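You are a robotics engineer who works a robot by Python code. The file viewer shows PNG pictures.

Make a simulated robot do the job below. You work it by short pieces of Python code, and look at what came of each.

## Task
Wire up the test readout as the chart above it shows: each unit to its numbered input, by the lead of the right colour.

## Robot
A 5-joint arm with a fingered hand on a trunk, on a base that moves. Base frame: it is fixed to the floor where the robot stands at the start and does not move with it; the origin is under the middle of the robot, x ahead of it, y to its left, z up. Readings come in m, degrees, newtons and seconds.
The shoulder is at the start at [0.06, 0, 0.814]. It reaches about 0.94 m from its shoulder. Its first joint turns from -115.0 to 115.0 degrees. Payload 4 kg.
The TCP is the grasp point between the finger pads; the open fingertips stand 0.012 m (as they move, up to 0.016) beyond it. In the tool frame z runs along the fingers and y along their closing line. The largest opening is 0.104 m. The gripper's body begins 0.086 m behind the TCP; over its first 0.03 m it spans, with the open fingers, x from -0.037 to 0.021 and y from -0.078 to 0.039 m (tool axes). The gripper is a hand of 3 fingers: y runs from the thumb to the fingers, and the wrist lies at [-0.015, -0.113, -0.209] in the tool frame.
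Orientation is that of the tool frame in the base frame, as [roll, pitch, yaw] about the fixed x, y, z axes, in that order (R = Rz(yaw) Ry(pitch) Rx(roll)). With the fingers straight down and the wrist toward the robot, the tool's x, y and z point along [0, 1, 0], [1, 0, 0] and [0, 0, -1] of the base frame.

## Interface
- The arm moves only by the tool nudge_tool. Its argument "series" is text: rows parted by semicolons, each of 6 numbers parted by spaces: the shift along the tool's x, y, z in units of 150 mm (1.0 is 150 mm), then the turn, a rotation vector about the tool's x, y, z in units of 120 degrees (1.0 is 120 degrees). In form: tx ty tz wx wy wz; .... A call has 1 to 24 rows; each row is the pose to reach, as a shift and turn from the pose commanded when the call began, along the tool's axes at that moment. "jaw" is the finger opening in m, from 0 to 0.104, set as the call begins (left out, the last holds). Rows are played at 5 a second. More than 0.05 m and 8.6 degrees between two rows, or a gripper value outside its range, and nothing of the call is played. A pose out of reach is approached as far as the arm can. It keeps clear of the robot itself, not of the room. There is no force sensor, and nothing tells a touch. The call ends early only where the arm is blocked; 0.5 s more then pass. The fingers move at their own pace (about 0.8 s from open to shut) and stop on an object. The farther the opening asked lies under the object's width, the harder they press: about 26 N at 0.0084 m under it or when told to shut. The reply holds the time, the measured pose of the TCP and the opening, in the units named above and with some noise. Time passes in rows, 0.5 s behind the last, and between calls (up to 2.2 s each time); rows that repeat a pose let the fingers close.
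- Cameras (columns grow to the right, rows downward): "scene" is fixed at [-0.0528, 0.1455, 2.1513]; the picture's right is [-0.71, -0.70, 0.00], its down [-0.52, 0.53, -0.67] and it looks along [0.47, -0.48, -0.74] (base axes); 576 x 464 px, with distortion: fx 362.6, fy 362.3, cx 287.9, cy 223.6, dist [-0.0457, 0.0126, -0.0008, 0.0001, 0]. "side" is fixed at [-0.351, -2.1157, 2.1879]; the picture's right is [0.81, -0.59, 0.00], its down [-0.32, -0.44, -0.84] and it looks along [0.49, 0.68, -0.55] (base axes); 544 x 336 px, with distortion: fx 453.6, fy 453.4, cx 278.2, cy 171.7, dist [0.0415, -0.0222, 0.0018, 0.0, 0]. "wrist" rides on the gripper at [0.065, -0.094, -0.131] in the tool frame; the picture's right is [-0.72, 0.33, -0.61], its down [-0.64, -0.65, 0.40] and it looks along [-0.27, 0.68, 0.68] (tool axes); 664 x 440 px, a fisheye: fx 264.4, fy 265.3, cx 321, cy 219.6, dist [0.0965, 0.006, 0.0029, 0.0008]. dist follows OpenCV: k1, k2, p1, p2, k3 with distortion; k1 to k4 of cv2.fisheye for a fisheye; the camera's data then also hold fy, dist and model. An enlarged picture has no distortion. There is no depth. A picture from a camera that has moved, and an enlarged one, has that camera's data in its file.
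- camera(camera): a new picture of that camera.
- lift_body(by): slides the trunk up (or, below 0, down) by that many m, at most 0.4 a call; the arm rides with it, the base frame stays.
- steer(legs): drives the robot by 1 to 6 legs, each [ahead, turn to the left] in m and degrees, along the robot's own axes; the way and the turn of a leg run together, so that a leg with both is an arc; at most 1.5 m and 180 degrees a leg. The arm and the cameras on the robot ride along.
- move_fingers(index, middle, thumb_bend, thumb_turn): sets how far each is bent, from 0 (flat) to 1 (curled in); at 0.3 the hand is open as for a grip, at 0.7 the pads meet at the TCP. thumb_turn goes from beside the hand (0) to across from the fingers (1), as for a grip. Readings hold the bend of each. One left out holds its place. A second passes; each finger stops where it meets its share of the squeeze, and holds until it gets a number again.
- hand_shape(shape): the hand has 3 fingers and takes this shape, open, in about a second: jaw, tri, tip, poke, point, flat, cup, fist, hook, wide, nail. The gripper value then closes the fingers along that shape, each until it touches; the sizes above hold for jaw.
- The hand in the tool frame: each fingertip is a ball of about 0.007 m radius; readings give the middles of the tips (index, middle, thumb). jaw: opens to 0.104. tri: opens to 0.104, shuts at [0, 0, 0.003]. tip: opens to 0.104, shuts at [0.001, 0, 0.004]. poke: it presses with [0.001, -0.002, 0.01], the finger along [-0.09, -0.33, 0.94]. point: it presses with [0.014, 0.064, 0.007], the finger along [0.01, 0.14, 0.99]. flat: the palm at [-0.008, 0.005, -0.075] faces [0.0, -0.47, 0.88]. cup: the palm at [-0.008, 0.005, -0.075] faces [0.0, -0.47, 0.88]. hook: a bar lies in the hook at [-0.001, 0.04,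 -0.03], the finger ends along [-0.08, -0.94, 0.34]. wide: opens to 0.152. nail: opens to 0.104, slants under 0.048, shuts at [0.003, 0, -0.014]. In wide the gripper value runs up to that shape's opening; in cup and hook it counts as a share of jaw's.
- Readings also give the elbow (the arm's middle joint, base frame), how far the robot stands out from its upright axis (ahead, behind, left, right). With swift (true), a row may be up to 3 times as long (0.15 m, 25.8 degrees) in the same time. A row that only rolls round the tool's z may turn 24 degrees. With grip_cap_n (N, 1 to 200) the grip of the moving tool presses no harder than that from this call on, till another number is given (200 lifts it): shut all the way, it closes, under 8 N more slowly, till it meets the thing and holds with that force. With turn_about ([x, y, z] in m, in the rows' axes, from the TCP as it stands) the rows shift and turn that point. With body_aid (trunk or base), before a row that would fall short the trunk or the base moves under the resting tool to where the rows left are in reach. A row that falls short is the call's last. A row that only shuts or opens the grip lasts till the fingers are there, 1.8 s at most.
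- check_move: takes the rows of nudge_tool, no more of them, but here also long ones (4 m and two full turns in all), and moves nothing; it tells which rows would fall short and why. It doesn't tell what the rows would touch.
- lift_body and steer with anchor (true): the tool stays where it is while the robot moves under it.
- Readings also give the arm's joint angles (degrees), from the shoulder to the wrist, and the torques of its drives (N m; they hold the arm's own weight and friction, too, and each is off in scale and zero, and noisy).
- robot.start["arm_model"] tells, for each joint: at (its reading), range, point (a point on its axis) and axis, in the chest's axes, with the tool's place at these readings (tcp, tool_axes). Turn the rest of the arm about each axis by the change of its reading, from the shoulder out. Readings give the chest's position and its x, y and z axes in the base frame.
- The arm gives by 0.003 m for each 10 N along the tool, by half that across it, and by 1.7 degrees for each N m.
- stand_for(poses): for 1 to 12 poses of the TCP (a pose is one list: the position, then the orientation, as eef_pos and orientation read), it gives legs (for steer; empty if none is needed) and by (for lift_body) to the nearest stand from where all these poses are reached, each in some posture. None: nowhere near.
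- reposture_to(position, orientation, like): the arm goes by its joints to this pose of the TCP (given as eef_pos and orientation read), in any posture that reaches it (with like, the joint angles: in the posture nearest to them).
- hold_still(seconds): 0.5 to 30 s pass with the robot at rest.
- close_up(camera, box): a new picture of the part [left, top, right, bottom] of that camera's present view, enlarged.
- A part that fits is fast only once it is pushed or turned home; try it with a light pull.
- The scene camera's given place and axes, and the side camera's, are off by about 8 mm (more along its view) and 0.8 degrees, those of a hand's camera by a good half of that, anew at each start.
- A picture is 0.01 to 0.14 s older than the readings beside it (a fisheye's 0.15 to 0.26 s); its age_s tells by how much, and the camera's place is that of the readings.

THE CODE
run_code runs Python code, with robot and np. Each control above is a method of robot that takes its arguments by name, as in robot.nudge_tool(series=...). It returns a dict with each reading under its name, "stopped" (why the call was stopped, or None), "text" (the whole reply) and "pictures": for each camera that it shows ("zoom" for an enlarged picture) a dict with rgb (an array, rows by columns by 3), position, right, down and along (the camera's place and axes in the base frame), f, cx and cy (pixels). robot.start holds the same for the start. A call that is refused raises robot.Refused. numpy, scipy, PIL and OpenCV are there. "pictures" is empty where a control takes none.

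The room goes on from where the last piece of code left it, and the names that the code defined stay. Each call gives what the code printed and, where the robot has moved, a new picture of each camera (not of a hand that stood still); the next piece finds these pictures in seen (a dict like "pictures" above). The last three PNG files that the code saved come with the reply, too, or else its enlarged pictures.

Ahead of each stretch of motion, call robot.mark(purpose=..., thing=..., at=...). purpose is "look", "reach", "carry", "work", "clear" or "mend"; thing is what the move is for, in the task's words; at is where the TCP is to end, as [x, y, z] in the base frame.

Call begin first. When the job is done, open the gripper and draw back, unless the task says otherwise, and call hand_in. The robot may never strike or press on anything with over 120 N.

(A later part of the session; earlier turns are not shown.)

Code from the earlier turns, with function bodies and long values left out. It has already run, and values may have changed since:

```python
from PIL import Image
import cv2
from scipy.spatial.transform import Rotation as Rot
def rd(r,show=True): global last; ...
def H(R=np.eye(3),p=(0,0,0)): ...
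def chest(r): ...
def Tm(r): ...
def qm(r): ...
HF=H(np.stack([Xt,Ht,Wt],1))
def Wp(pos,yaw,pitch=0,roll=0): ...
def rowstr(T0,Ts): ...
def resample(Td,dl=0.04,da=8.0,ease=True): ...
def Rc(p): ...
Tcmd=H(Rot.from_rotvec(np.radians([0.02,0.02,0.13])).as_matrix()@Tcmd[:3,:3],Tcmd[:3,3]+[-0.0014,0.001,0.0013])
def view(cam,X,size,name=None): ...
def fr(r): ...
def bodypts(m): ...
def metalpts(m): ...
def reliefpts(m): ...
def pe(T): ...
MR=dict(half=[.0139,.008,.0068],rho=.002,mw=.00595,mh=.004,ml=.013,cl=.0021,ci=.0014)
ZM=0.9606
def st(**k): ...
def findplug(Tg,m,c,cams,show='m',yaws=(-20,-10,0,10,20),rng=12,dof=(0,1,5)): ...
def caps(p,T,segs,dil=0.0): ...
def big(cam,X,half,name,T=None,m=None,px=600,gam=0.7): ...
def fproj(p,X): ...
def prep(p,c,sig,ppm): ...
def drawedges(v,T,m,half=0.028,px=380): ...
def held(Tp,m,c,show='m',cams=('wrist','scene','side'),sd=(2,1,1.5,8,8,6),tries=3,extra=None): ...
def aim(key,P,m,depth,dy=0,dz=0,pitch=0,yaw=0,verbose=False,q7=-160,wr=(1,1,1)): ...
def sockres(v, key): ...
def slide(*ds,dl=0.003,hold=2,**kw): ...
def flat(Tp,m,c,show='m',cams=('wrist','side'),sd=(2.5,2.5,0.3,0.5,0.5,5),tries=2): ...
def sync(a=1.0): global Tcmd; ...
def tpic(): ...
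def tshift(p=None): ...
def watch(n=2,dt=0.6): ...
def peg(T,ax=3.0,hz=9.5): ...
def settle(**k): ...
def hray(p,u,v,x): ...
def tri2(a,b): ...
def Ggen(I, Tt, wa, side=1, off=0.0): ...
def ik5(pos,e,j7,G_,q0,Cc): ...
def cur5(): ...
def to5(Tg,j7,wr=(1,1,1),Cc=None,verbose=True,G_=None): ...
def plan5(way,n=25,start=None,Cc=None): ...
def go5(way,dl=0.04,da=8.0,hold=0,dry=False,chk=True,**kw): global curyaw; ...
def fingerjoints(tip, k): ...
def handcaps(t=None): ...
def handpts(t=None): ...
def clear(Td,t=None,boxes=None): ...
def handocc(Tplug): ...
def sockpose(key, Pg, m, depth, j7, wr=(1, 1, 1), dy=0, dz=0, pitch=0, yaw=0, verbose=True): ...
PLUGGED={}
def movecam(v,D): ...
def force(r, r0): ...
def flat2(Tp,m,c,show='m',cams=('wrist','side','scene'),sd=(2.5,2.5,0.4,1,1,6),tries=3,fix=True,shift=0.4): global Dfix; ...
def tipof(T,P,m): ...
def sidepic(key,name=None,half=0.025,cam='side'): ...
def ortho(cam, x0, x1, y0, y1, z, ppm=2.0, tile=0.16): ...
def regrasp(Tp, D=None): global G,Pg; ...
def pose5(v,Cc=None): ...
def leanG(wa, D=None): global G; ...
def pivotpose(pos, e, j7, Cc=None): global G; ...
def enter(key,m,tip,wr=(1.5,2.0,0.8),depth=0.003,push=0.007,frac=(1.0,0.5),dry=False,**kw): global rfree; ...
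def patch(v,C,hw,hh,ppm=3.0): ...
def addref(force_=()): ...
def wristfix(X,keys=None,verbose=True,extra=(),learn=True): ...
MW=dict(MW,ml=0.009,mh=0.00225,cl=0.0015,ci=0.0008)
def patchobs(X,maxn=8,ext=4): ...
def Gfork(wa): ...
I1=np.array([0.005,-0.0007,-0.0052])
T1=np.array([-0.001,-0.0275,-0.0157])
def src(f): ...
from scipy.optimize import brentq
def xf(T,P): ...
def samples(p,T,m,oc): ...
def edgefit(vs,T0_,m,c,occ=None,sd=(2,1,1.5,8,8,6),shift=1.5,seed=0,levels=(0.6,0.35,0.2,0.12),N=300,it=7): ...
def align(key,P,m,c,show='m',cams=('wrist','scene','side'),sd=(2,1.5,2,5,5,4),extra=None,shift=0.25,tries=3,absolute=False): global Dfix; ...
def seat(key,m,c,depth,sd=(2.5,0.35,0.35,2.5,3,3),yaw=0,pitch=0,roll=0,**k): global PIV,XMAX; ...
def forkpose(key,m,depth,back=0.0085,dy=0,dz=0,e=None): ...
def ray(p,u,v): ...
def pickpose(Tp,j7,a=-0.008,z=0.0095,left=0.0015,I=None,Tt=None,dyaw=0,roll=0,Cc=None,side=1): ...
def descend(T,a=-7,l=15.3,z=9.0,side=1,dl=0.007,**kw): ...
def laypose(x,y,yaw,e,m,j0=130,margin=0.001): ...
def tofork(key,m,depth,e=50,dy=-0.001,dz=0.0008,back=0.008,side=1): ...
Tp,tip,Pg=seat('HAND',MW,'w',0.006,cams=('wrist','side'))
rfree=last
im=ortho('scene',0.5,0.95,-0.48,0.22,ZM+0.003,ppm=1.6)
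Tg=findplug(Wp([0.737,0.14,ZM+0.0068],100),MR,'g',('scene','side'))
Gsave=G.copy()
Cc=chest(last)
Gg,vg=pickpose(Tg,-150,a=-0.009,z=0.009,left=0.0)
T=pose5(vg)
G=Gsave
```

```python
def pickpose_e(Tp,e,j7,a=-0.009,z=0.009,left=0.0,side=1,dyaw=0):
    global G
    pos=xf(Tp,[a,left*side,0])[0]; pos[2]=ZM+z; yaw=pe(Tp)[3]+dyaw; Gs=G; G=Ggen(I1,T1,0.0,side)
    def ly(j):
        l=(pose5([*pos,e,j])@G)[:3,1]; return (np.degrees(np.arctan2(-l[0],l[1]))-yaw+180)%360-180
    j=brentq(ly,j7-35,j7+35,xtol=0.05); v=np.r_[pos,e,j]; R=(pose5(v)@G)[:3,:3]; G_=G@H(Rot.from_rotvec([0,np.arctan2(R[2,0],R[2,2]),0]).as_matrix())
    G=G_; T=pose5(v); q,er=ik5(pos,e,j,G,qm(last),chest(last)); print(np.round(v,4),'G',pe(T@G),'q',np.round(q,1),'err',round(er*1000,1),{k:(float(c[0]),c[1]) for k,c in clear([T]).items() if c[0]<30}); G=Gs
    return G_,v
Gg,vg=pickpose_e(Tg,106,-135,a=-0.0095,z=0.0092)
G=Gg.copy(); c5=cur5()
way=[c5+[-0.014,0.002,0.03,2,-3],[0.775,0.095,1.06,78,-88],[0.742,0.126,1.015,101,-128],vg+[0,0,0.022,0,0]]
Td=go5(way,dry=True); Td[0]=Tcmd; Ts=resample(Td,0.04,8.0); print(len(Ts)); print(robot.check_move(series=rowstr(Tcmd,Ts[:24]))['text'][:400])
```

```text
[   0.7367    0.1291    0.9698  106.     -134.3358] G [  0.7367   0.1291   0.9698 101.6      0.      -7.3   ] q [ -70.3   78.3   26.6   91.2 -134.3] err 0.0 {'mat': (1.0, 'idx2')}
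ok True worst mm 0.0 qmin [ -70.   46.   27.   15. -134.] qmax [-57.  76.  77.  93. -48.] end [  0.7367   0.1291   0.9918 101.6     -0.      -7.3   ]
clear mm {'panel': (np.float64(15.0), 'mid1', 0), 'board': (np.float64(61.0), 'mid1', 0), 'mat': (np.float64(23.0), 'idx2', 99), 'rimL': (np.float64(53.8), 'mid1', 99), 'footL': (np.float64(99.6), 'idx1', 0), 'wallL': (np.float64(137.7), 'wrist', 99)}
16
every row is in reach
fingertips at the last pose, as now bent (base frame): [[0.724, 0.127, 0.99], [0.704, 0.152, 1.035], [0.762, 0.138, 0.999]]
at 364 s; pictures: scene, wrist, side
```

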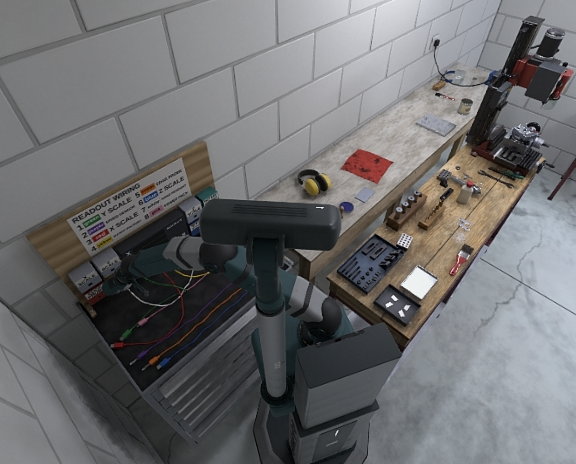

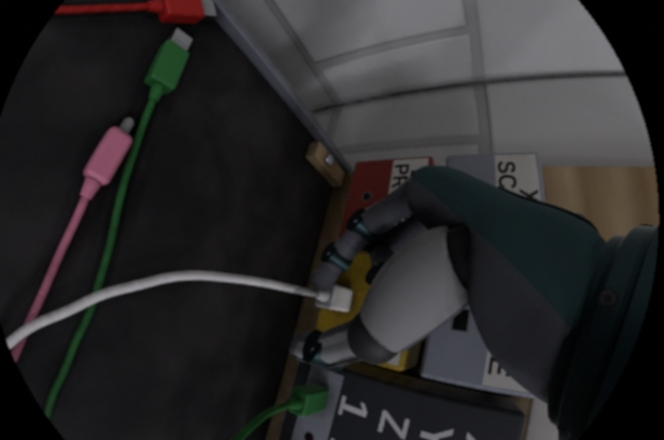

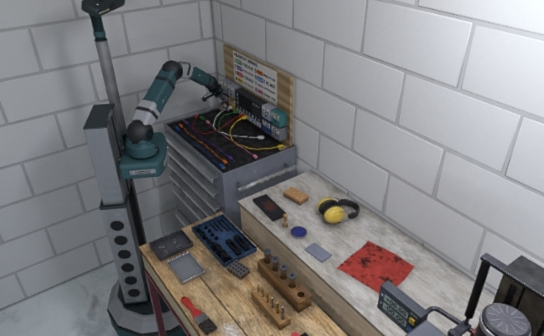

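```python
robot.mark(purpose='reach',thing='green lead, left plug',at=[0.737,0.129,0.97])
go5(way,hold=3)
Tg1=flat2(Tg,MR,'g')
```

```text
clear mm {'panel': (np.float64(15.0), 'mid1', 0), 'board': (np.float64(61.0), 'mid1', 0), 'mat': (np.float64(23.0), 'idx2', 99), 'rimL': (np.float64(53.8), 'mid1', 99), 'footL': (np.float64(99.6), 'idx1', 0), 'wallL': (np.float64(137.7), 'wrist', 99)}
t 367.5 meas-cmd mm [ 1.7  0.7 -0.9] deg [-0.11 -0.02  0.03] q [ -70.4   77.5   24.7   93.9 -134.2] tau [ -0.73 -24.26  -7.21   0.36   0.06] chest z 1.2141
no panel features seen
plug [  0.7361   0.1412   0.9668 101.6      0.1      0.1   ] score 59/193 [array([0.2, 0.8])] []
 tips in plug frame [[-11.8, 14.0, 21.7], [-9.5, -21.0, 29.1]] above mat [27.9 35.3] true-cmd [ 1.7  0.8 -0.9]
at 368 s; pictures: scene, wrist, side, m.png
```

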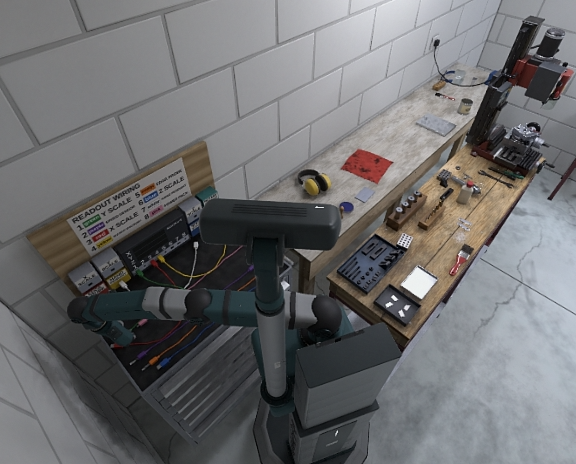

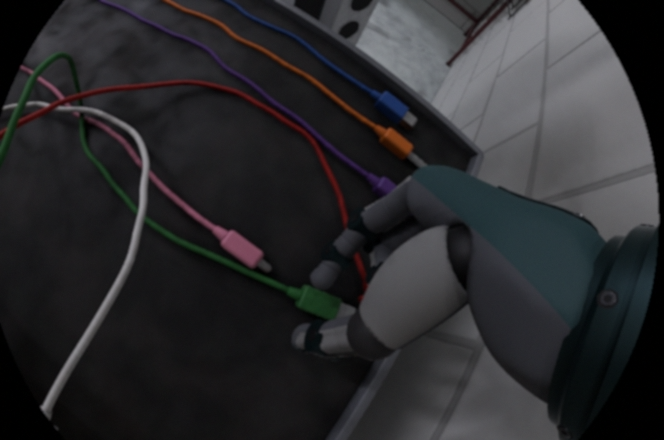

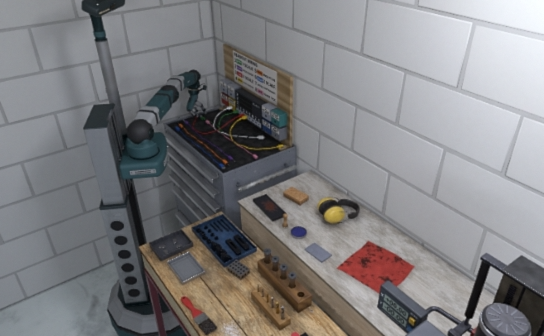

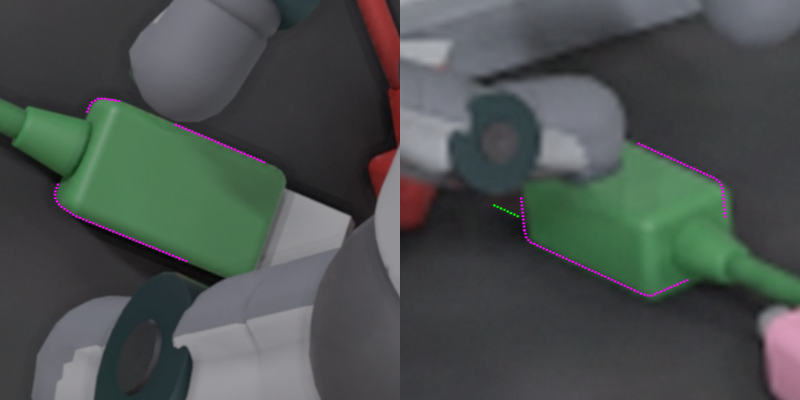

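```python
descend(Tg1,a=-9.5,l=15.3,z=7.8,grip_cap_n=14)
st(index=0.755,thumb_bend=0.65)
Tg1=flat2(Tg1,MR,'g',sd=(2.5,2.5,0.8,4,2,6))
```

```text
t 368.8 meas-cmd mm [ 1.8  1.7 -1.5] deg [-0.12 -0.12 -0.05] q [ -70.7   79.4   24.2   92.4 -133.9] tau [ -0.82 -25.01  -7.04   0.27   0.07] chest z 1.2141
369.8 [0.74, 1.0, 0.66, 1.0] 0.0116 [[3.4, 1.6, -3.1], [-9.6, 29.1, -51.1], [-2.5, -23.3, -11.7]] None
    [ -1.74 -21.46  -5.41  -0.07  -0.03]
no panel features seen
plug [  0.7317   0.1384   0.9667 105.4     -0.6     -2.4   ] score 80/206 [array([-0.4,  0. ]), array([ 0.3, -0.1])] []
 tips in plug frame [[-4.4, 15.2, 2.3], [-6.1, -11.7, 3.5]] above mat [ 7.7 10.1] true-cmd [0.3 0.6 0.9]
at 370 s; pictures: scene, wrist, side, m.png
```

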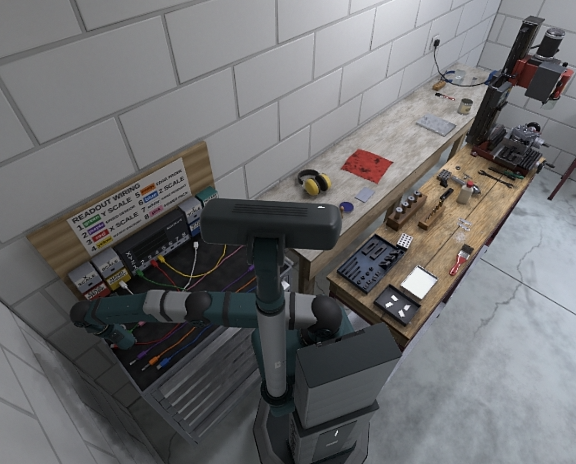

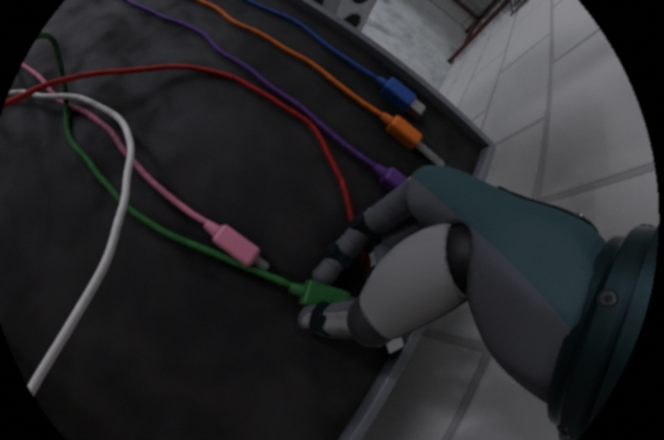

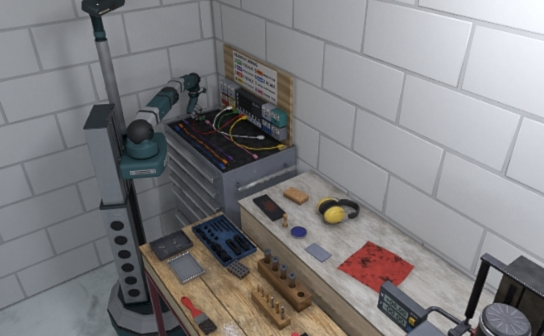

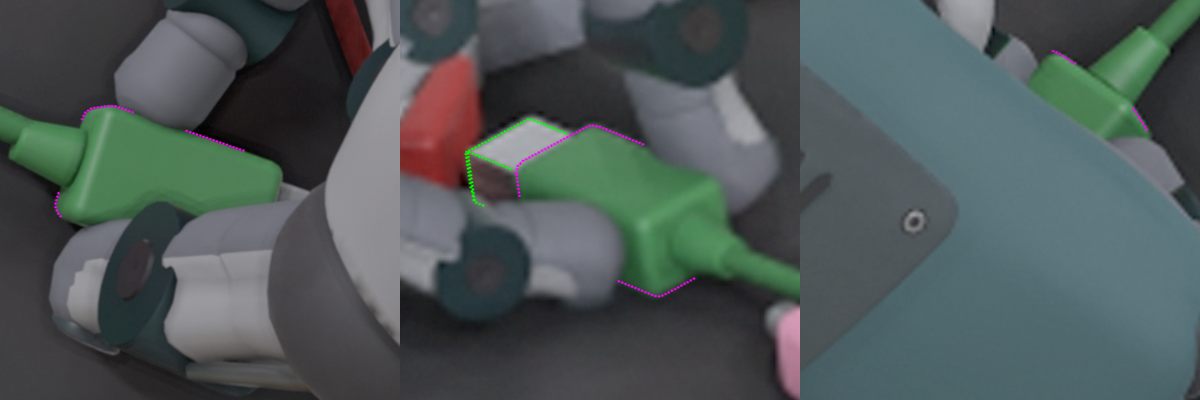

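```python
Tadj=H(p=[0.0013,0.0028,0])@Tg1
regrasp(Tadj); Gpick=G.copy()
vv=pivotpose([0.805,0.10,ZM+0.0098],38,-55); Gpiv=G.copy(); G=Gpick.copy()
print('rigid plug at pivot',pe(pose5(vv)@G))
robot.mark(purpose='carry',thing='green lead, left plug, to the Y SCALE',at=[0.86,0.05,1.112])
c5=cur5()
way=[c5+[0,-0.002,0.022,-3,2],[0.75,0.115,1.015,72,-92],vv+[-0.03,0.002,0.034,3,-2]]
go5(way,dl=0.03,chk=False); fr(last)
big('side',(Tcmd@G)[:3,3],0.06,'b1',px=500)
```

```text
w in plug frame [-0.137  0.284 -0.949] pinch a,u [-7.6  3. ]
pivot [  0.805    0.1      0.9704  38.     -59.246 ] [ 0.805   0.1     0.9704 14.9     0.     -0.    ] {'panel': (np.float64(85.3), 'thumbtip', 0), 'board': (np.float64(123.4), 'thumbtip', 0), 'mat': (np.float64(1.4), 'thumbtip', 0), 'rimL': (np.float64(46.9), 'idx1', 0), 'footL': (np.float64(73.0), 'mid1', 0), 'wallL': (np.float64(202.1), 'palm', 0)}
rigid plug at pivot [  0.805    0.1      0.9704  14.9    -58.3     -0.    ]
clear mm {'panel': (np.float64(107.0), 'thumbtip', 74), 'board': (np.float64(152.9), 'thumbtip', 74), 'mat': (np.float64(-0.2), 'idxtip', 0), 'rimL': (np.float64(46.0), 'mid1', 0), 'footL': (np.float64(108.3), 'idx2', 74), 'wallL': (np.float64(135.4), 'wrist', 0)}
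t 373.0 meas-cmd mm [ 0.9  2.1 -0.5] deg [ 0.01  0.14 -0.13] q [-65.6  44.7  95.3  -8.9 -61. ] tau [ -0.27 -19.12  -6.33  -0.76   0.06] chest z 1.2151
373.0 [0.73, 1.0, 0.67, 1.0] 0.0104 [[3.1, 1.5, -1.9], [-9.6, 29.1, -51.1], [-1.3, -21.4, -11.8]] None
at 373 s; pictures: scene, wrist, side, b1.png
```

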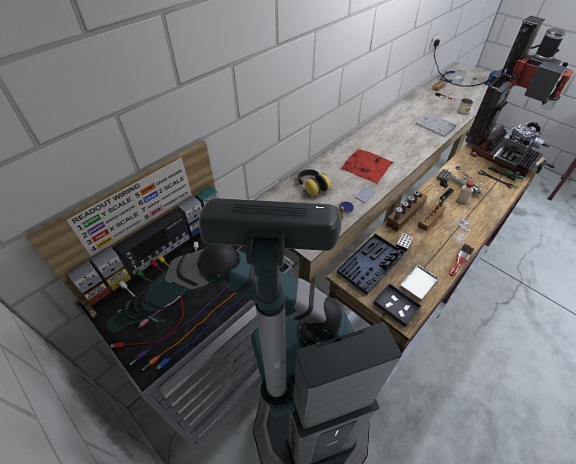

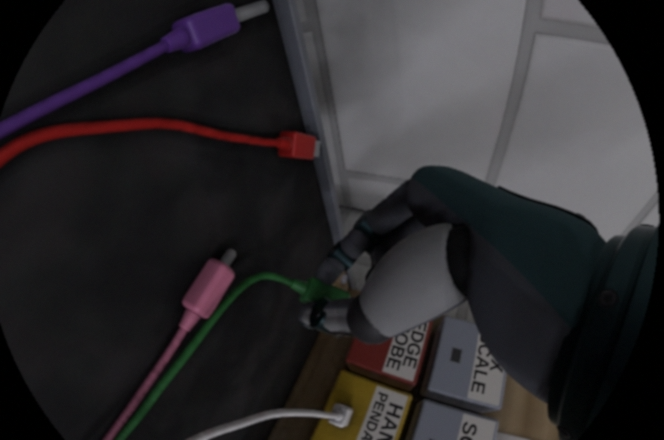

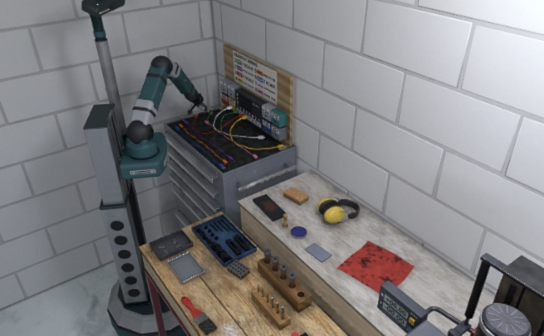

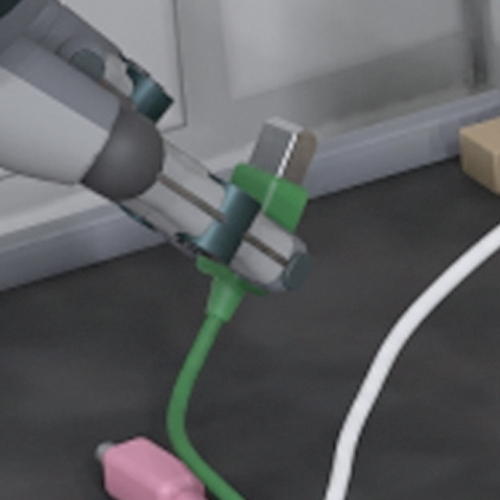

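```python
G=Gpiv.copy(); vv[4]=-56.5
go5([vv+[-0.008,0.001,0.008,0.5,0],vv],dl=0.007,hold=2,chk=False,grip_cap_n=4); fr(last)
Tp=flat2(Tm(last)@G@Pg,MR,'g',sd=(2.5,2.5,1,5,8,6),tries=4)
```

```text
clear mm {'panel': (np.float64(84.0), 'mid1', 49), 'board': (np.float64(125.2), 'thumbtip', 49), 'mat': (np.float64(1.3), 'thumbtip', 49), 'rimL': (np.float64(47.1), 'idx1', 49), 'footL': (np.float64(71.7), 'mid1', 49), 'wallL': (np.float64(199.5), 'palm', 0)}
t 375.7 meas-cmd mm [ 0.6  0.7 -0.1] deg [-0.3   0.13  0.04] q [-63.7  51.5  90.  -13.2 -56.6] tau [  0.35 -19.52  -5.01  -0.44   0.1 ] chest z 1.2152
375.7 [0.73, 1.0, 0.66, 1.0] 0.0102 [[3.4, 2.5, 1.0], [-9.6, 29.1, -51.1], [-0.4, -18.7, -9.9]] None
wristfix [ 0.06 -0.56 -0.26  0.05  0.02 -0.04] HAND1(-0.0,0.0)
plug [ 0.8112  0.1102  0.9684 -1.     -2.2     2.5   ] score 73/237 [array([0. , 0.5])] []
 tips in plug frame [[-6.2, 9.5, 0.3], [-5.4, -14.6, 1.4]] above mat [8.3 8.3] true-cmd [ 0.7  0.2 -0.3]
at 376 s; pictures: scene, wrist, side, m.png
```

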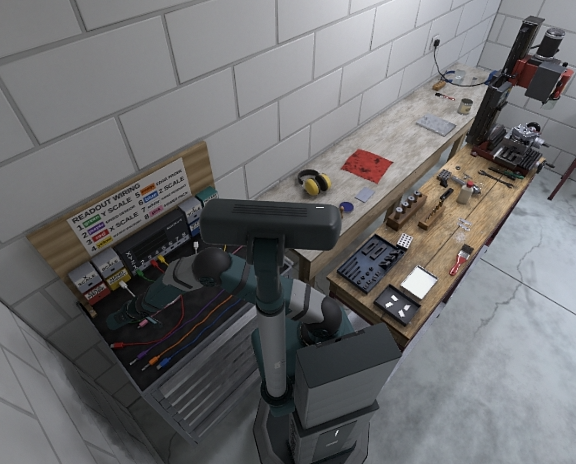

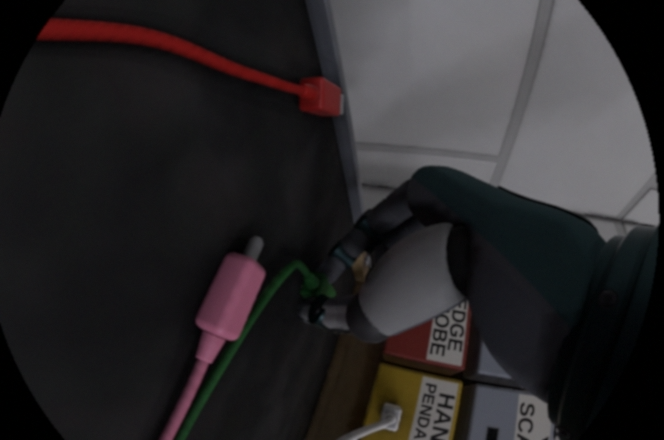

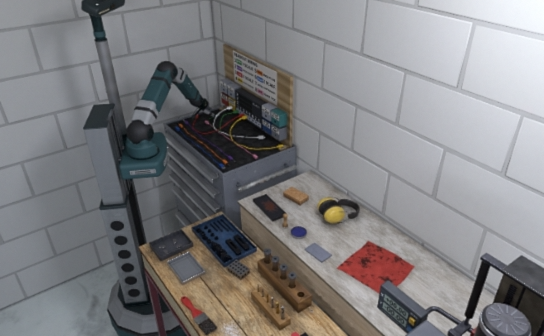

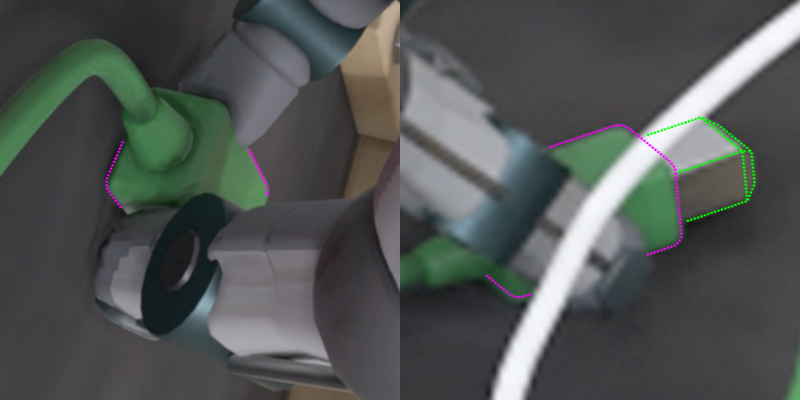

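```python
slide([0,0,0.0006],hold=0,grip_cap_n=18)
st(index=0.765,thumb_bend=0.66)
Tp=flat2(H(p=[-0.001,-0.003,0])@Tp@Wp([0,0,0],4),MR,'g',sd=(2.5,2.5,1,5,6,5),tries=4)
regrasp(Tp,Dfix)
v1,T1_=sockpose('Y',Pg,MR,-0.005,-55)
print(np.round(v1,4),pe(T1_@G@Pg),clear([T1_])['panel'],clear([H(p=[0.014,0,0])@T1_])['panel'])
```

```text
t 376.0 meas-cmd mm [ 0.6  0.5 -0.7] deg [-0.3   0.13  0.04] q [-63.7  51.5  90.  -13.2 -56.6] tau [  0.36 -19.08  -5.01  -0.4    0.1 ] chest z 1.2151
376.9 [0.72, 1.0, 0.65, 1.0] 0.0082 [[1.3, 4.6, 1.7], [-9.6, 29.1, -51.1], [-0.2, -16.2, -7.2]] None
    [ -1.28 -18.73  -5.82  -0.65   0.19]
wristfix [-1.56  0.42 -0.47  0.13 -0.14 -0.03] Y(0.0,0.1) HAND1(-0.2,-0.6)
plug [ 0.8111  0.1105  0.9687 -3.2    -2.6     1.7   ] score 82/226 [array([0.1, 0.2])] []
 tips in plug frame [[-6.7, 12.0, 2.1], [-5.7, -10.6, 0.2]] above mat [10.2  7.7] true-cmd [-1.   1.4 -0.8]
w in plug frame [ 0.584  0.475 -0.659] pinch a,u [-6.2  1.2]
q [-58.   39.   84.8   7.7 -62.3] res r,p,y [-3.9 -2.3 -4.9] mm [-0.  0.  0.]
[  0.8535   0.0534   1.1101  41.5546 -62.3443] [ 0.8598  0.0528  1.1092 -4.9    -2.4    -3.8   ] (np.float64(30.9), 'thumbtip', 0) (np.float64(16.9), 'thumbtip', 0)
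at 377 s; pictures: scene, wrist, side, m.png
```

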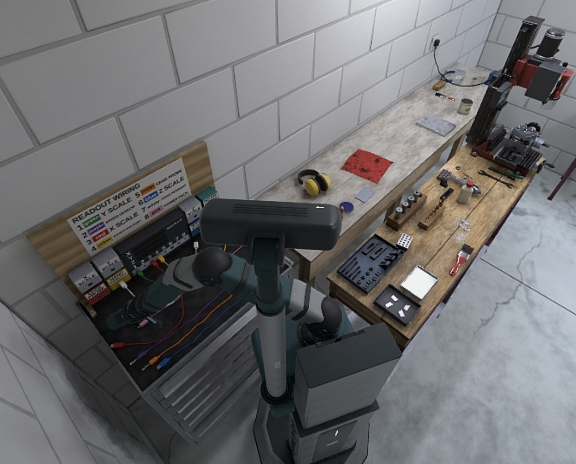

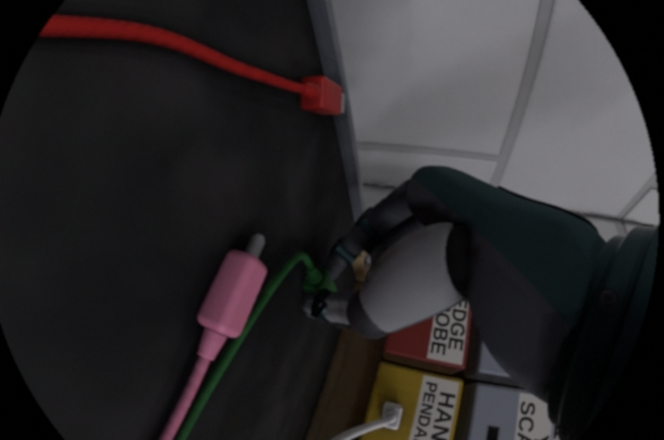

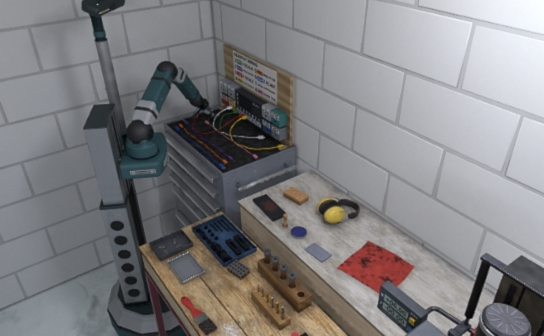

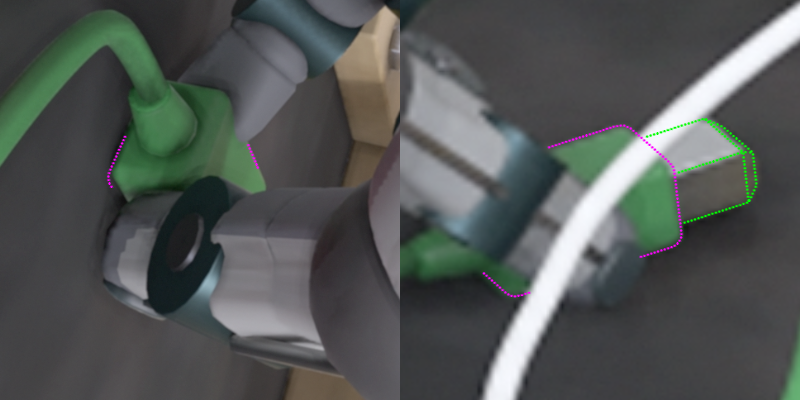

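```python
c5=cur5(); v1[0]-=0.001
go5([c5+[0.002,0,0.025,0.5,-1],[0.825,0.085,1.075,41,-60],v1+[-0.008,0.003,-0.002,0,0],v1],dl=0.025,hold=3,chk=False)
fr(last)
FORCEK=[]
Tp,tip,Pg=align('Y',Pg,MR,'g',sd=(2,2,2,5,6,6),tries=4)
im=ortho('side',0.6,0.95,-0.35,0.22,ZM+0.003,ppm=1.5); Image.fromarray(im).save('o1.png')
```

```text
clear mm {'panel': (np.float64(31.9), 'thumbtip', 99), 'board': (np.float64(77.9), 'thumbtip', 99), 'mat': (np.float64(0.5), 'thumbtip', 0), 'rimL': (np.float64(45.9), 'idx1', 0), 'footL': (np.float64(71.9), 'mid1', 0), 'wallL': (np.float64(201.8), 'palm', 16)}
t 379.4 meas-cmd mm [ 1.3  1.5 -1.3] deg [ 0.09 -0.2  -0.01] q [-58.   39.   84.8   7.5 -62.4] tau [ -0.38 -19.91  -7.31  -0.88   0.04] chest z 1.2138
379.4 [0.72, 1.0, 0.64, 1.0] 0.0079 [[1.6, 5.1, 3.9], [-9.6, 29.1, -51.1], [0.6, -15.6, -8.0]] None
wristfix [-1.57  0.09 -0.77 -0.08  0.13 -0.14] EDGE(-0.0,0.0) 2(-0.1,0.1) HAND1(0.2,-0.1) HAND0(0.1,0.0) xx(0.0,-0.0) xz(0.0,-0.1) d1(-0.0,-0.1) d2(-0.0,-0.2)
tip-socket mm [-5.8  2.9 -1.2] ypr [-6.9 -5.6 -1.1] score 61/231 in G [ 0.0067  0.0024 -0.0017 -2.2    -3.      2.6   ] others []
at 379 s; pictures: scene, wrist, side, m.png, o1.png
```

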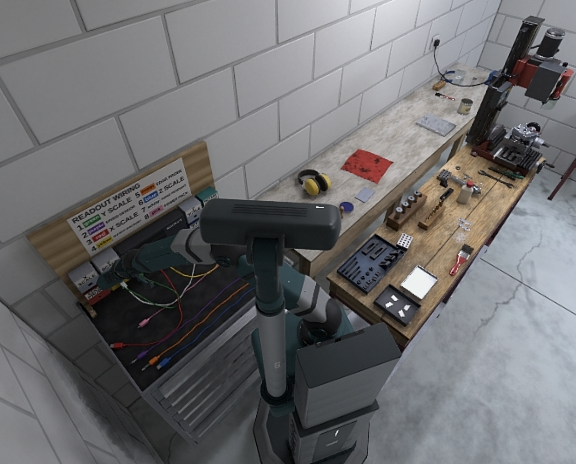

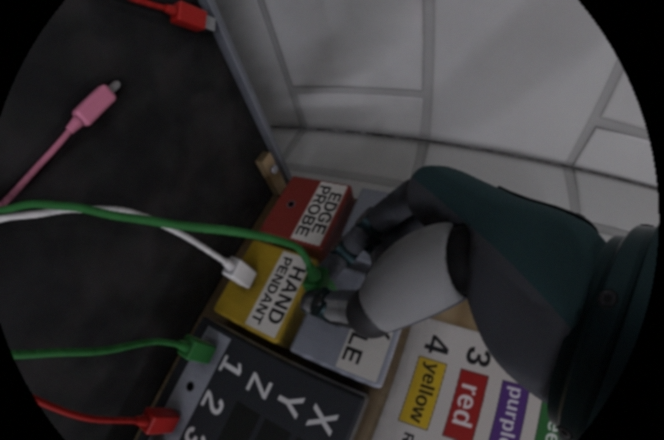

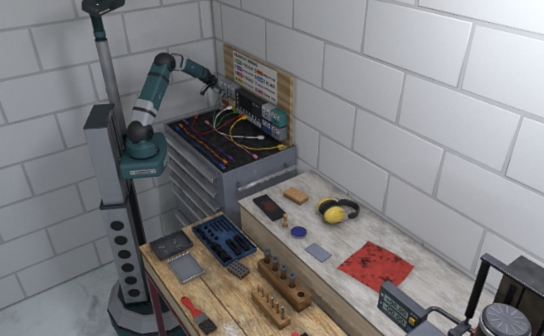

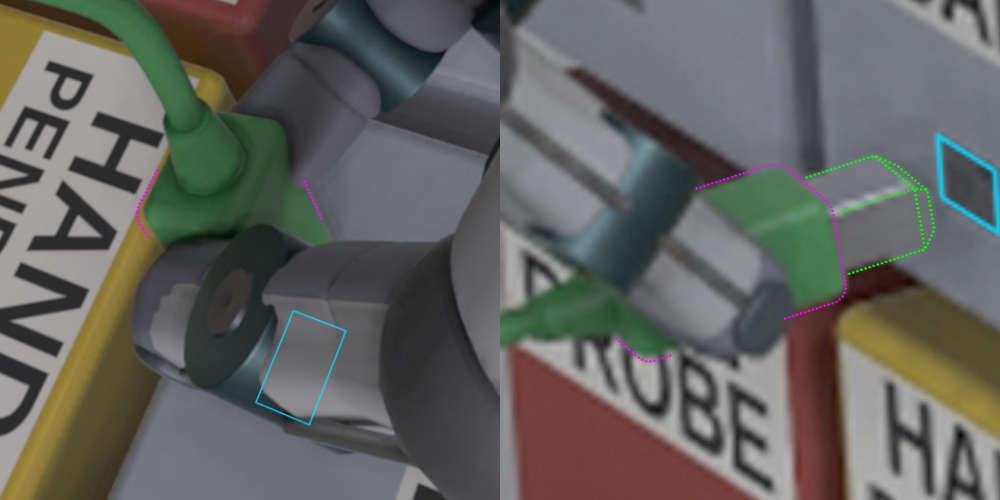

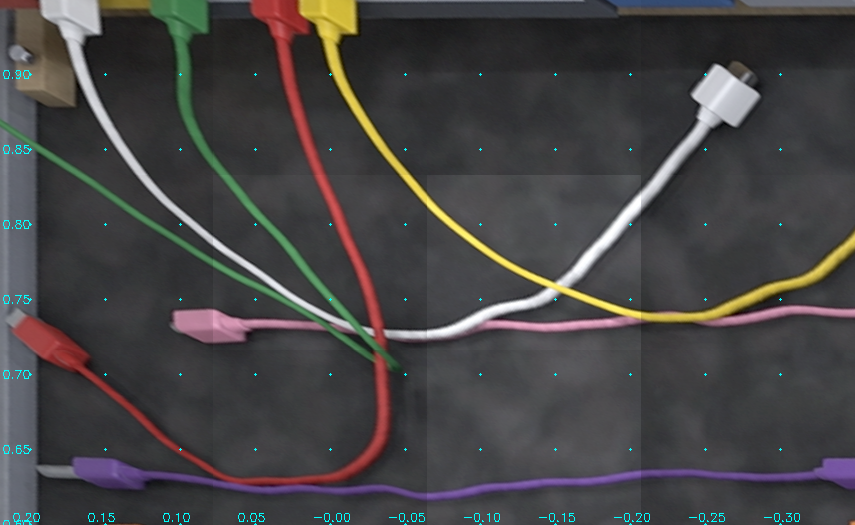

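```python
P0=Pg.copy()
for dy,dp in ((-4,0),(-7,2),(0,3)):
    Tp,tip,Pg=align('Y',P0@Wp([0,0,0],dy,dp),MR,'g',sd=(1.5,1.5,1.5,5,4,4),tries=3,cams=('wrist','side'))
big('wrist',Tp[:3,3],0.022,'b1',px=640)
```

```text
wristfix [-1.57  0.09 -0.77 -0.08  0.13 -0.14] EDGE(-0.0,0.0) 2(-0.1,0.1) HAND1(0.2,-0.1) HAND0(0.1,0.0) xx(0.0,-0.0) xz(0.0,-0.1) d1(-0.0,-0.1) d2(-0.0,-0.2)
tip-socket mm [-5.7  2.2 -1.2] ypr [-9.6 -6.  -1.8] score 64/234 in G [ 0.007   0.0029 -0.0017 -4.8    -3.2     1.8   ] others []
wristfix [-1.57  0.09 -0.77 -0.08  0.13 -0.14] EDGE(-0.0,0.0) 2(-0.1,0.1) HAND1(0.2,-0.1) HAND0(0.1,0.0) xx(0.0,-0.0) xz(0.0,-0.1) d1(-0.0,-0.1) d2(-0.0,-0.2)
tip-socket mm [-5.9  1.7 -1. ] ypr [-10.3  -6.2  -1.8] score 62/233 in G [ 0.0069  0.0028 -0.0016 -5.6    -3.3     1.7   ] others []
wristfix [-1.57  0.09 -0.77 -0.08  0.13 -0.14] EDGE(-0.0,0.0) 2(-0.1,0.1) HAND1(0.2,-0.1) HAND0(0.1,0.0) xx(0.0,-0.0) xz(0.0,-0.1) d1(-0.0,-0.1) d2(-0.0,-0.2)
tip-socket mm [-5.6  2.9 -1.4] ypr [-7.5 -5.7 -1.3] score 63/232 in G [ 0.0069  0.0027 -0.0018 -2.8    -3.      2.4   ] others []
at 379 s; pictures: m.png, b1.png
```

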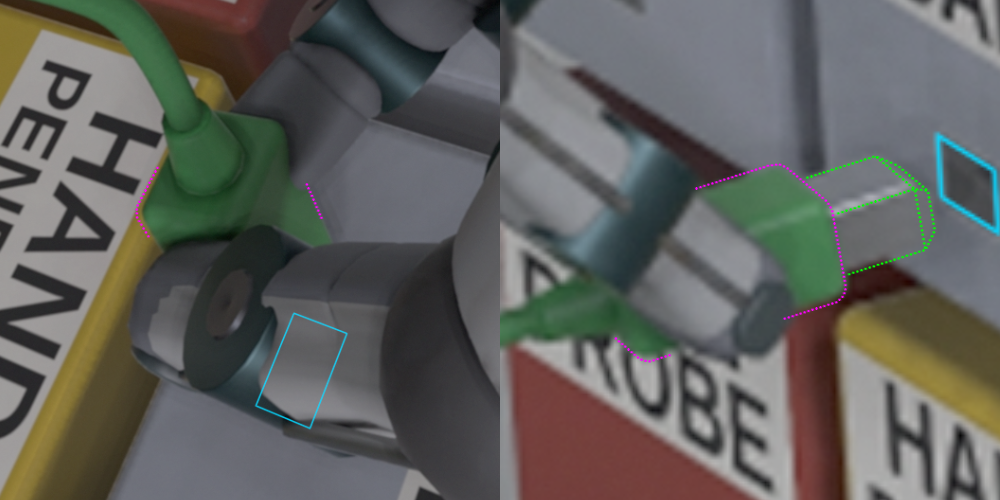

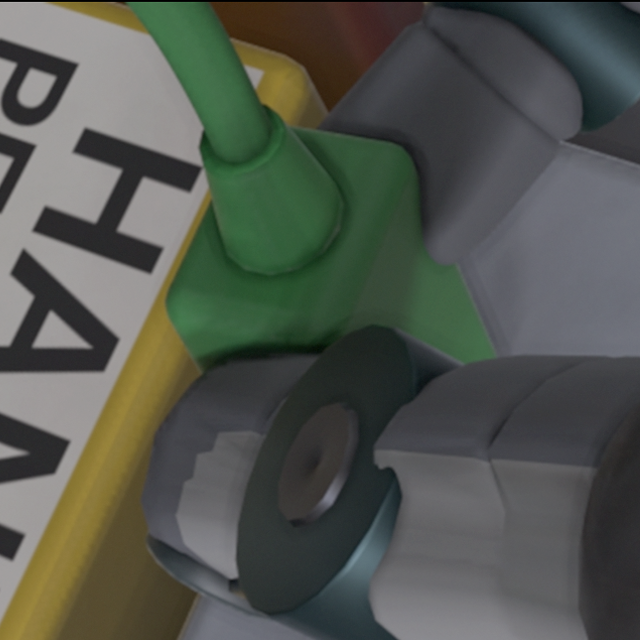

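```python
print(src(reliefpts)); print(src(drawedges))
SHR=0.0
def handocc(Tplug):
    Th=Tm(last)@HF; S=handcaps()
    def occ(p):
        dpl=np.linalg.norm(Tplug[:3,3]-p['position']); sg=[]
        for n,(a,b,r) in S.items():
            if n=='cam' and p['cam']=='wrist': continue
            if np.linalg.norm(xf(Th,(a+b)/2)[0]-p['position'])<dpl+0.001: sg.append((a,b,r+0.0006-(SHR if p['cam']=='wrist' and dpl<0.3 else 0)))
        if p['cam']!='wrist': sg.append((np.array([-0.015,0.036,-0.17]),np.array([-0.015,0.036,-0.235]),0.042))
        return caps(p,Th,sg,0.0004)
    return occ
def wire(cam,T,m,name,half=0.022,px=600):
    q=big(cam,T[:3,3],half,name,px=px)
    if cam=='wrist': q=movecam(q,Dfix)
    q['R']=Rc(q); im=(255*(q['rgb']/255.)**0.7).astype(np.uint8).copy()
    for P_,col in ((bodypts(m),(255,0,255)),(reliefpts(m),(255,255,0)),(metalpts(m),(0,255,255))):
        hl=cv2.convexHull((fproj(q,xf(T,P_))*8).astype(np.int32)); cv2.polylines(im,[hl],True,col,1,cv2.LINE_AA,3)
    Image.fromarray(im).save(name+'.png')
SHR=0.0035
for dy,dp in ((0,0),(-7,0)):
    Tp,tip,Pg=align('Y',P0@Wp([0,0,0],dy,dp),MR,'g',sd=(2,2,2,5,5,5),tries=3,cams=('wrist','side'))
wire('wrist',Tp,MR,'b1')
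```

```text
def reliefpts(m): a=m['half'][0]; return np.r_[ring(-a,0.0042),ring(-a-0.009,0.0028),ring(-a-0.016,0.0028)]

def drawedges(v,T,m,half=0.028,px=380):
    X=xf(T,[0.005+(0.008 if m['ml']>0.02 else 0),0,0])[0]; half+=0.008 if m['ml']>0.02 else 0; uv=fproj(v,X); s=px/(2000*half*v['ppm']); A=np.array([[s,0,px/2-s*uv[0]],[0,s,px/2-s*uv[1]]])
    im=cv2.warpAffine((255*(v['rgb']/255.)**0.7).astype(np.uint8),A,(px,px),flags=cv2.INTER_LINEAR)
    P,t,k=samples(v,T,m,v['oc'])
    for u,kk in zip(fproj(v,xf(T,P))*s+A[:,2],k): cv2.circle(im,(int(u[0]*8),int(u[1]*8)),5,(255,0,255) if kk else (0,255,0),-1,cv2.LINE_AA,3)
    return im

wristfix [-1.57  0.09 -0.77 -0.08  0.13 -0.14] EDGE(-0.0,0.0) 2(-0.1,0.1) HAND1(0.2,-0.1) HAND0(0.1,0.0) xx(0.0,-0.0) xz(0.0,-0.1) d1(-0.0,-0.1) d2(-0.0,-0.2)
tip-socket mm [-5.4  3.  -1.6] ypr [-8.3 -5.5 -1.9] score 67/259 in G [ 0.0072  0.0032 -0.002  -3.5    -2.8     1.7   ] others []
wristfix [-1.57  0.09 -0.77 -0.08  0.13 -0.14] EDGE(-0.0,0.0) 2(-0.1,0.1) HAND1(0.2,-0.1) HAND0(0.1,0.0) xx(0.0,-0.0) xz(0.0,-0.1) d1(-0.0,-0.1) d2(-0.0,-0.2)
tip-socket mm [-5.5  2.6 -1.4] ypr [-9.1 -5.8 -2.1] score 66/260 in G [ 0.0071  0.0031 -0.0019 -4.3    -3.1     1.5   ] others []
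at 379 s; pictures: m.png, b1.png
```

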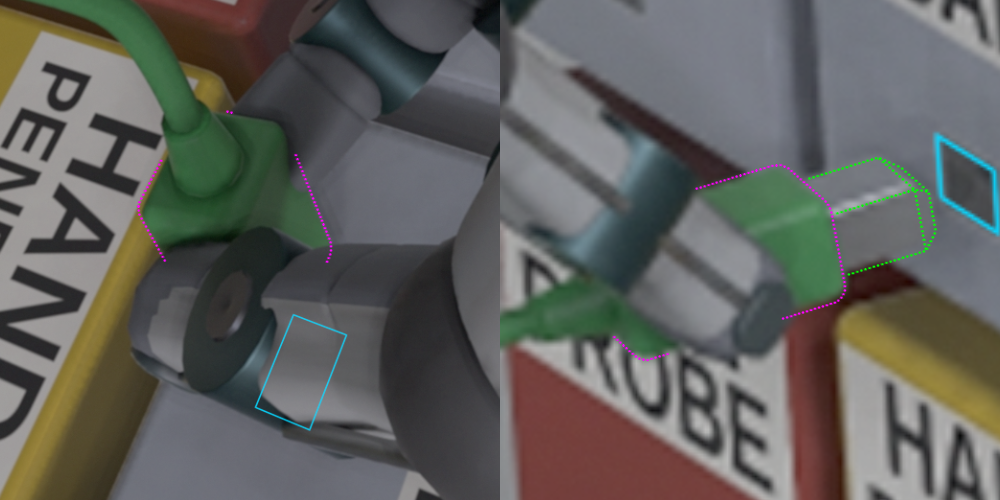

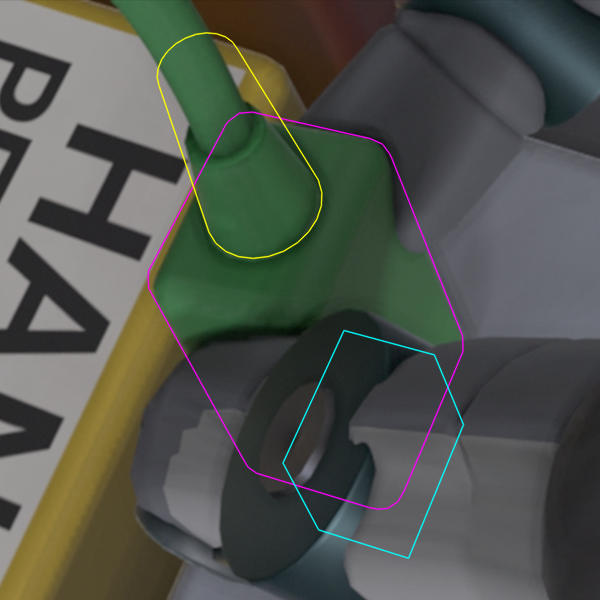

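```python
st(thumb_bend=0.615)
st(index=0.77)
Tp,tip,Pg=align('Y',Pg@H(p=[0,-0.002,0])@Wp([0,0,0],3),MR,'g',sd=(2,2.5,2,5,5,5),tries=4,cams=('wrist','side'))
```

```text
380.7 [0.72, 1.0, 0.61, 1.0] 0.0116 [[1.6, 5.1, 3.9], [-9.6, 29.1, -51.1], [0.4, -17.9, -8.8]] None
    [ -0.4  -19.48  -7.39  -0.79   0.09]
381.6 [0.77, 1.0, 0.62, 1.0] 0.0017 [[5.8, -1.1, -10.5], [-9.6, 29.1, -51.1], [0.4, -17.9, -8.8]] None
    [ -0.38 -19.56  -7.51  -0.73   0.07]
wristfix [-1.29  0.08 -1.1  -0.08  0.12 -0.11] EDGE(-0.1,0.0) 2(-0.0,0.1) HAND1(0.2,-0.1) HAND0(0.1,-0.0) xx(0.0,0.0) xz(0.1,0.1) d1(-0.0,-0.2) d2(-0.0,-0.3)
tip-socket mm [-5.4  2.  -1.6] ypr [-6.4 -5.5 -2.3] score 5/58 in G [ 0.0069  0.0014 -0.0019 -1.7    -2.9     1.4   ] others []
at 382 s; pictures: scene, wrist, side, m.png
```

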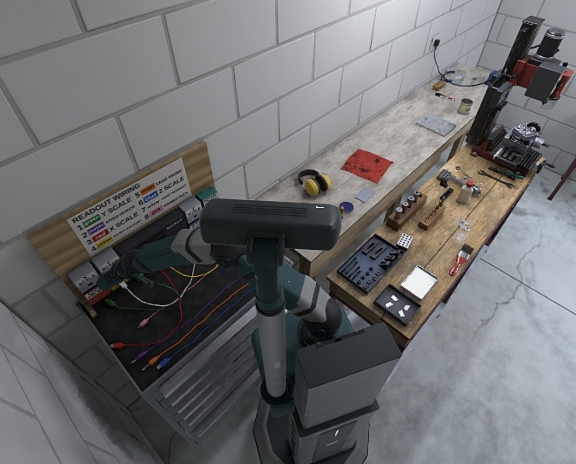

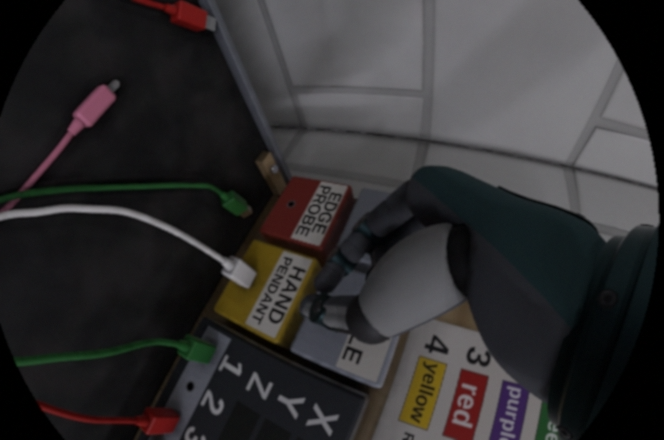

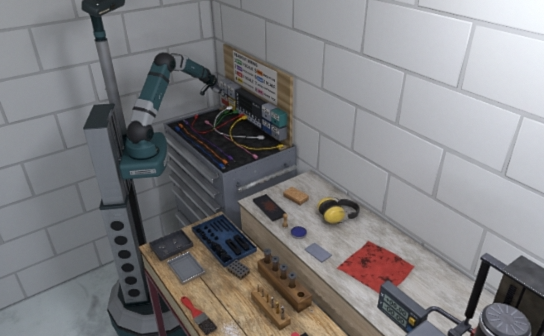

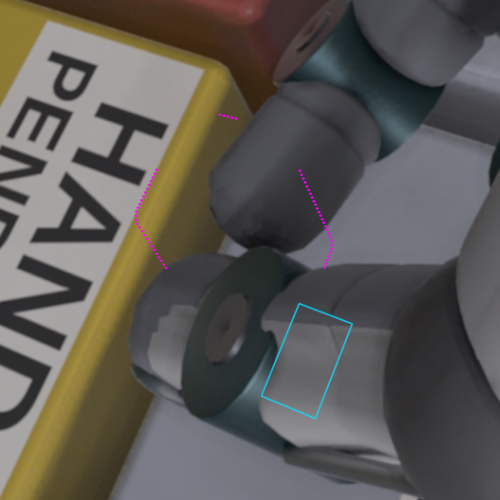

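```python
SHR=0.002
im=ortho('scene',0.6,0.95,-0.15,0.25,ZM+0.006,ppm=2.4); Image.fromarray(im).save('o2.png')
im=ortho('side',0.6,0.95,-0.15,0.25,ZM+0.006,ppm=2.0); Image.fromarray(im).save('o1.png')
big('wrist',np.array([0.85,0.11,ZM+0.007]),0.05,'b1',px=500)
```

```text
at 382 s; pictures: o2.png, o1.png, b1.png
```

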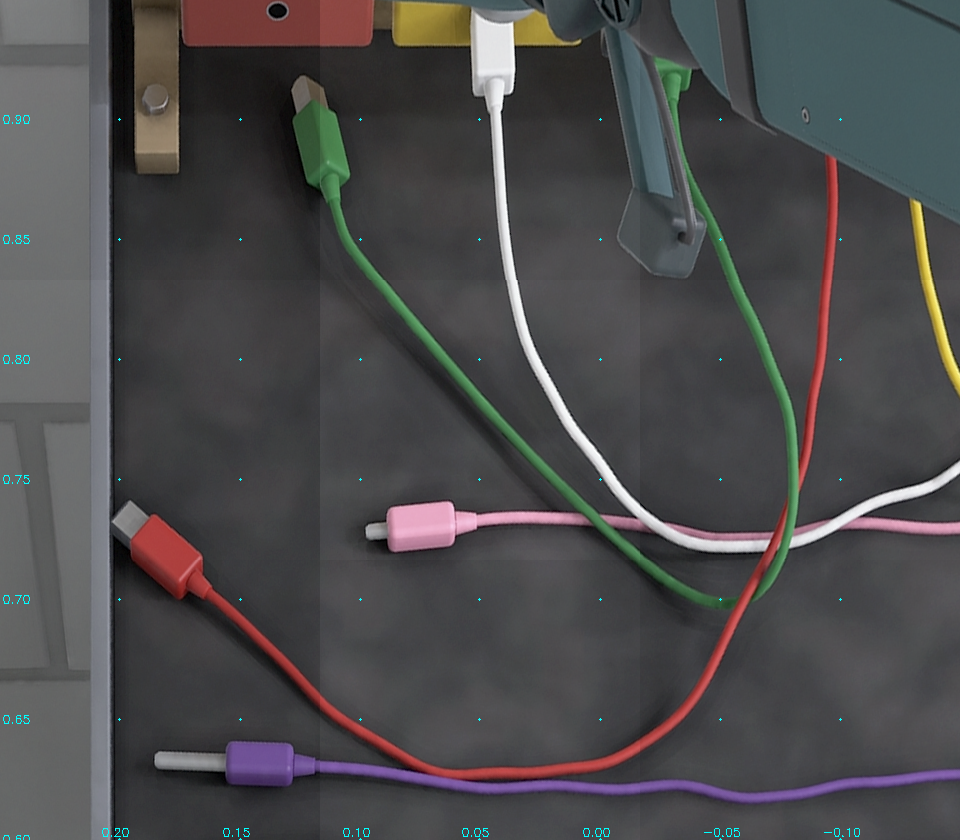

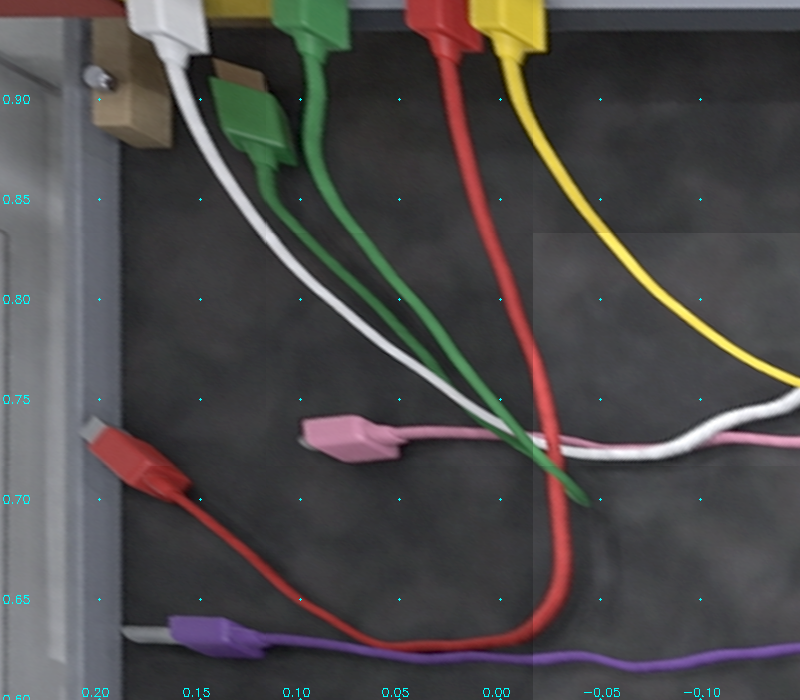

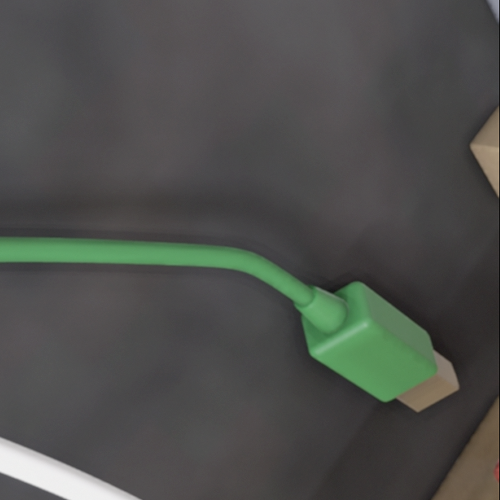

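```python
res=[]
for roll in (-60,-35,35,60,90):
    T_=Wp([0.887,0.116,ZM+0.010],15,5,roll)
    vs=[view(cm,T_[:3,3],0.075) for cm in ('wrist','side','scene')]; vs[0]=movecam(vs[0],Dfix)
    T,sc,tot=edgefit(vs,T_,MR,'g',None,(3,3,2,15,8,6),shift=0.5,levels=(1.5,1.0,0.5,0.25,0.12))
    print(roll,pe(T),round(sc),tot,'lowest',round((xf(T,bodypts(MR))[:,2].min()-ZM)*1000,1)); res.append((sc,T,vs))
res.sort(key=lambda z:-z[0]); sc,Tg,vs=res[0]
Image.fromarray(np.hstack([drawedges(v,Tg,MR,px=400) for v in vs])).save('m.png')
```

```text
-60 [  0.8855   0.1166   0.9708  19.3      1.8    -43.1   ] 168 684 lowest 0.3
-35 [  0.8849   0.1167   0.9703  18.8     -0.3    -42.7   ] 169 687 lowest 0.1
35 [ 0.8853  0.1162  0.9699 13.5    -0.9    47.5   ] 338 705 lowest -0.5
60 [ 0.8853  0.1162  0.9699 13.5    -0.9    47.5   ] 337 704 lowest -0.5
90 [ 0.8854  0.1162  0.9698 13.5    -0.9    47.6   ] 328 704 lowest -0.6
at 382 s; pictures: m.png
```

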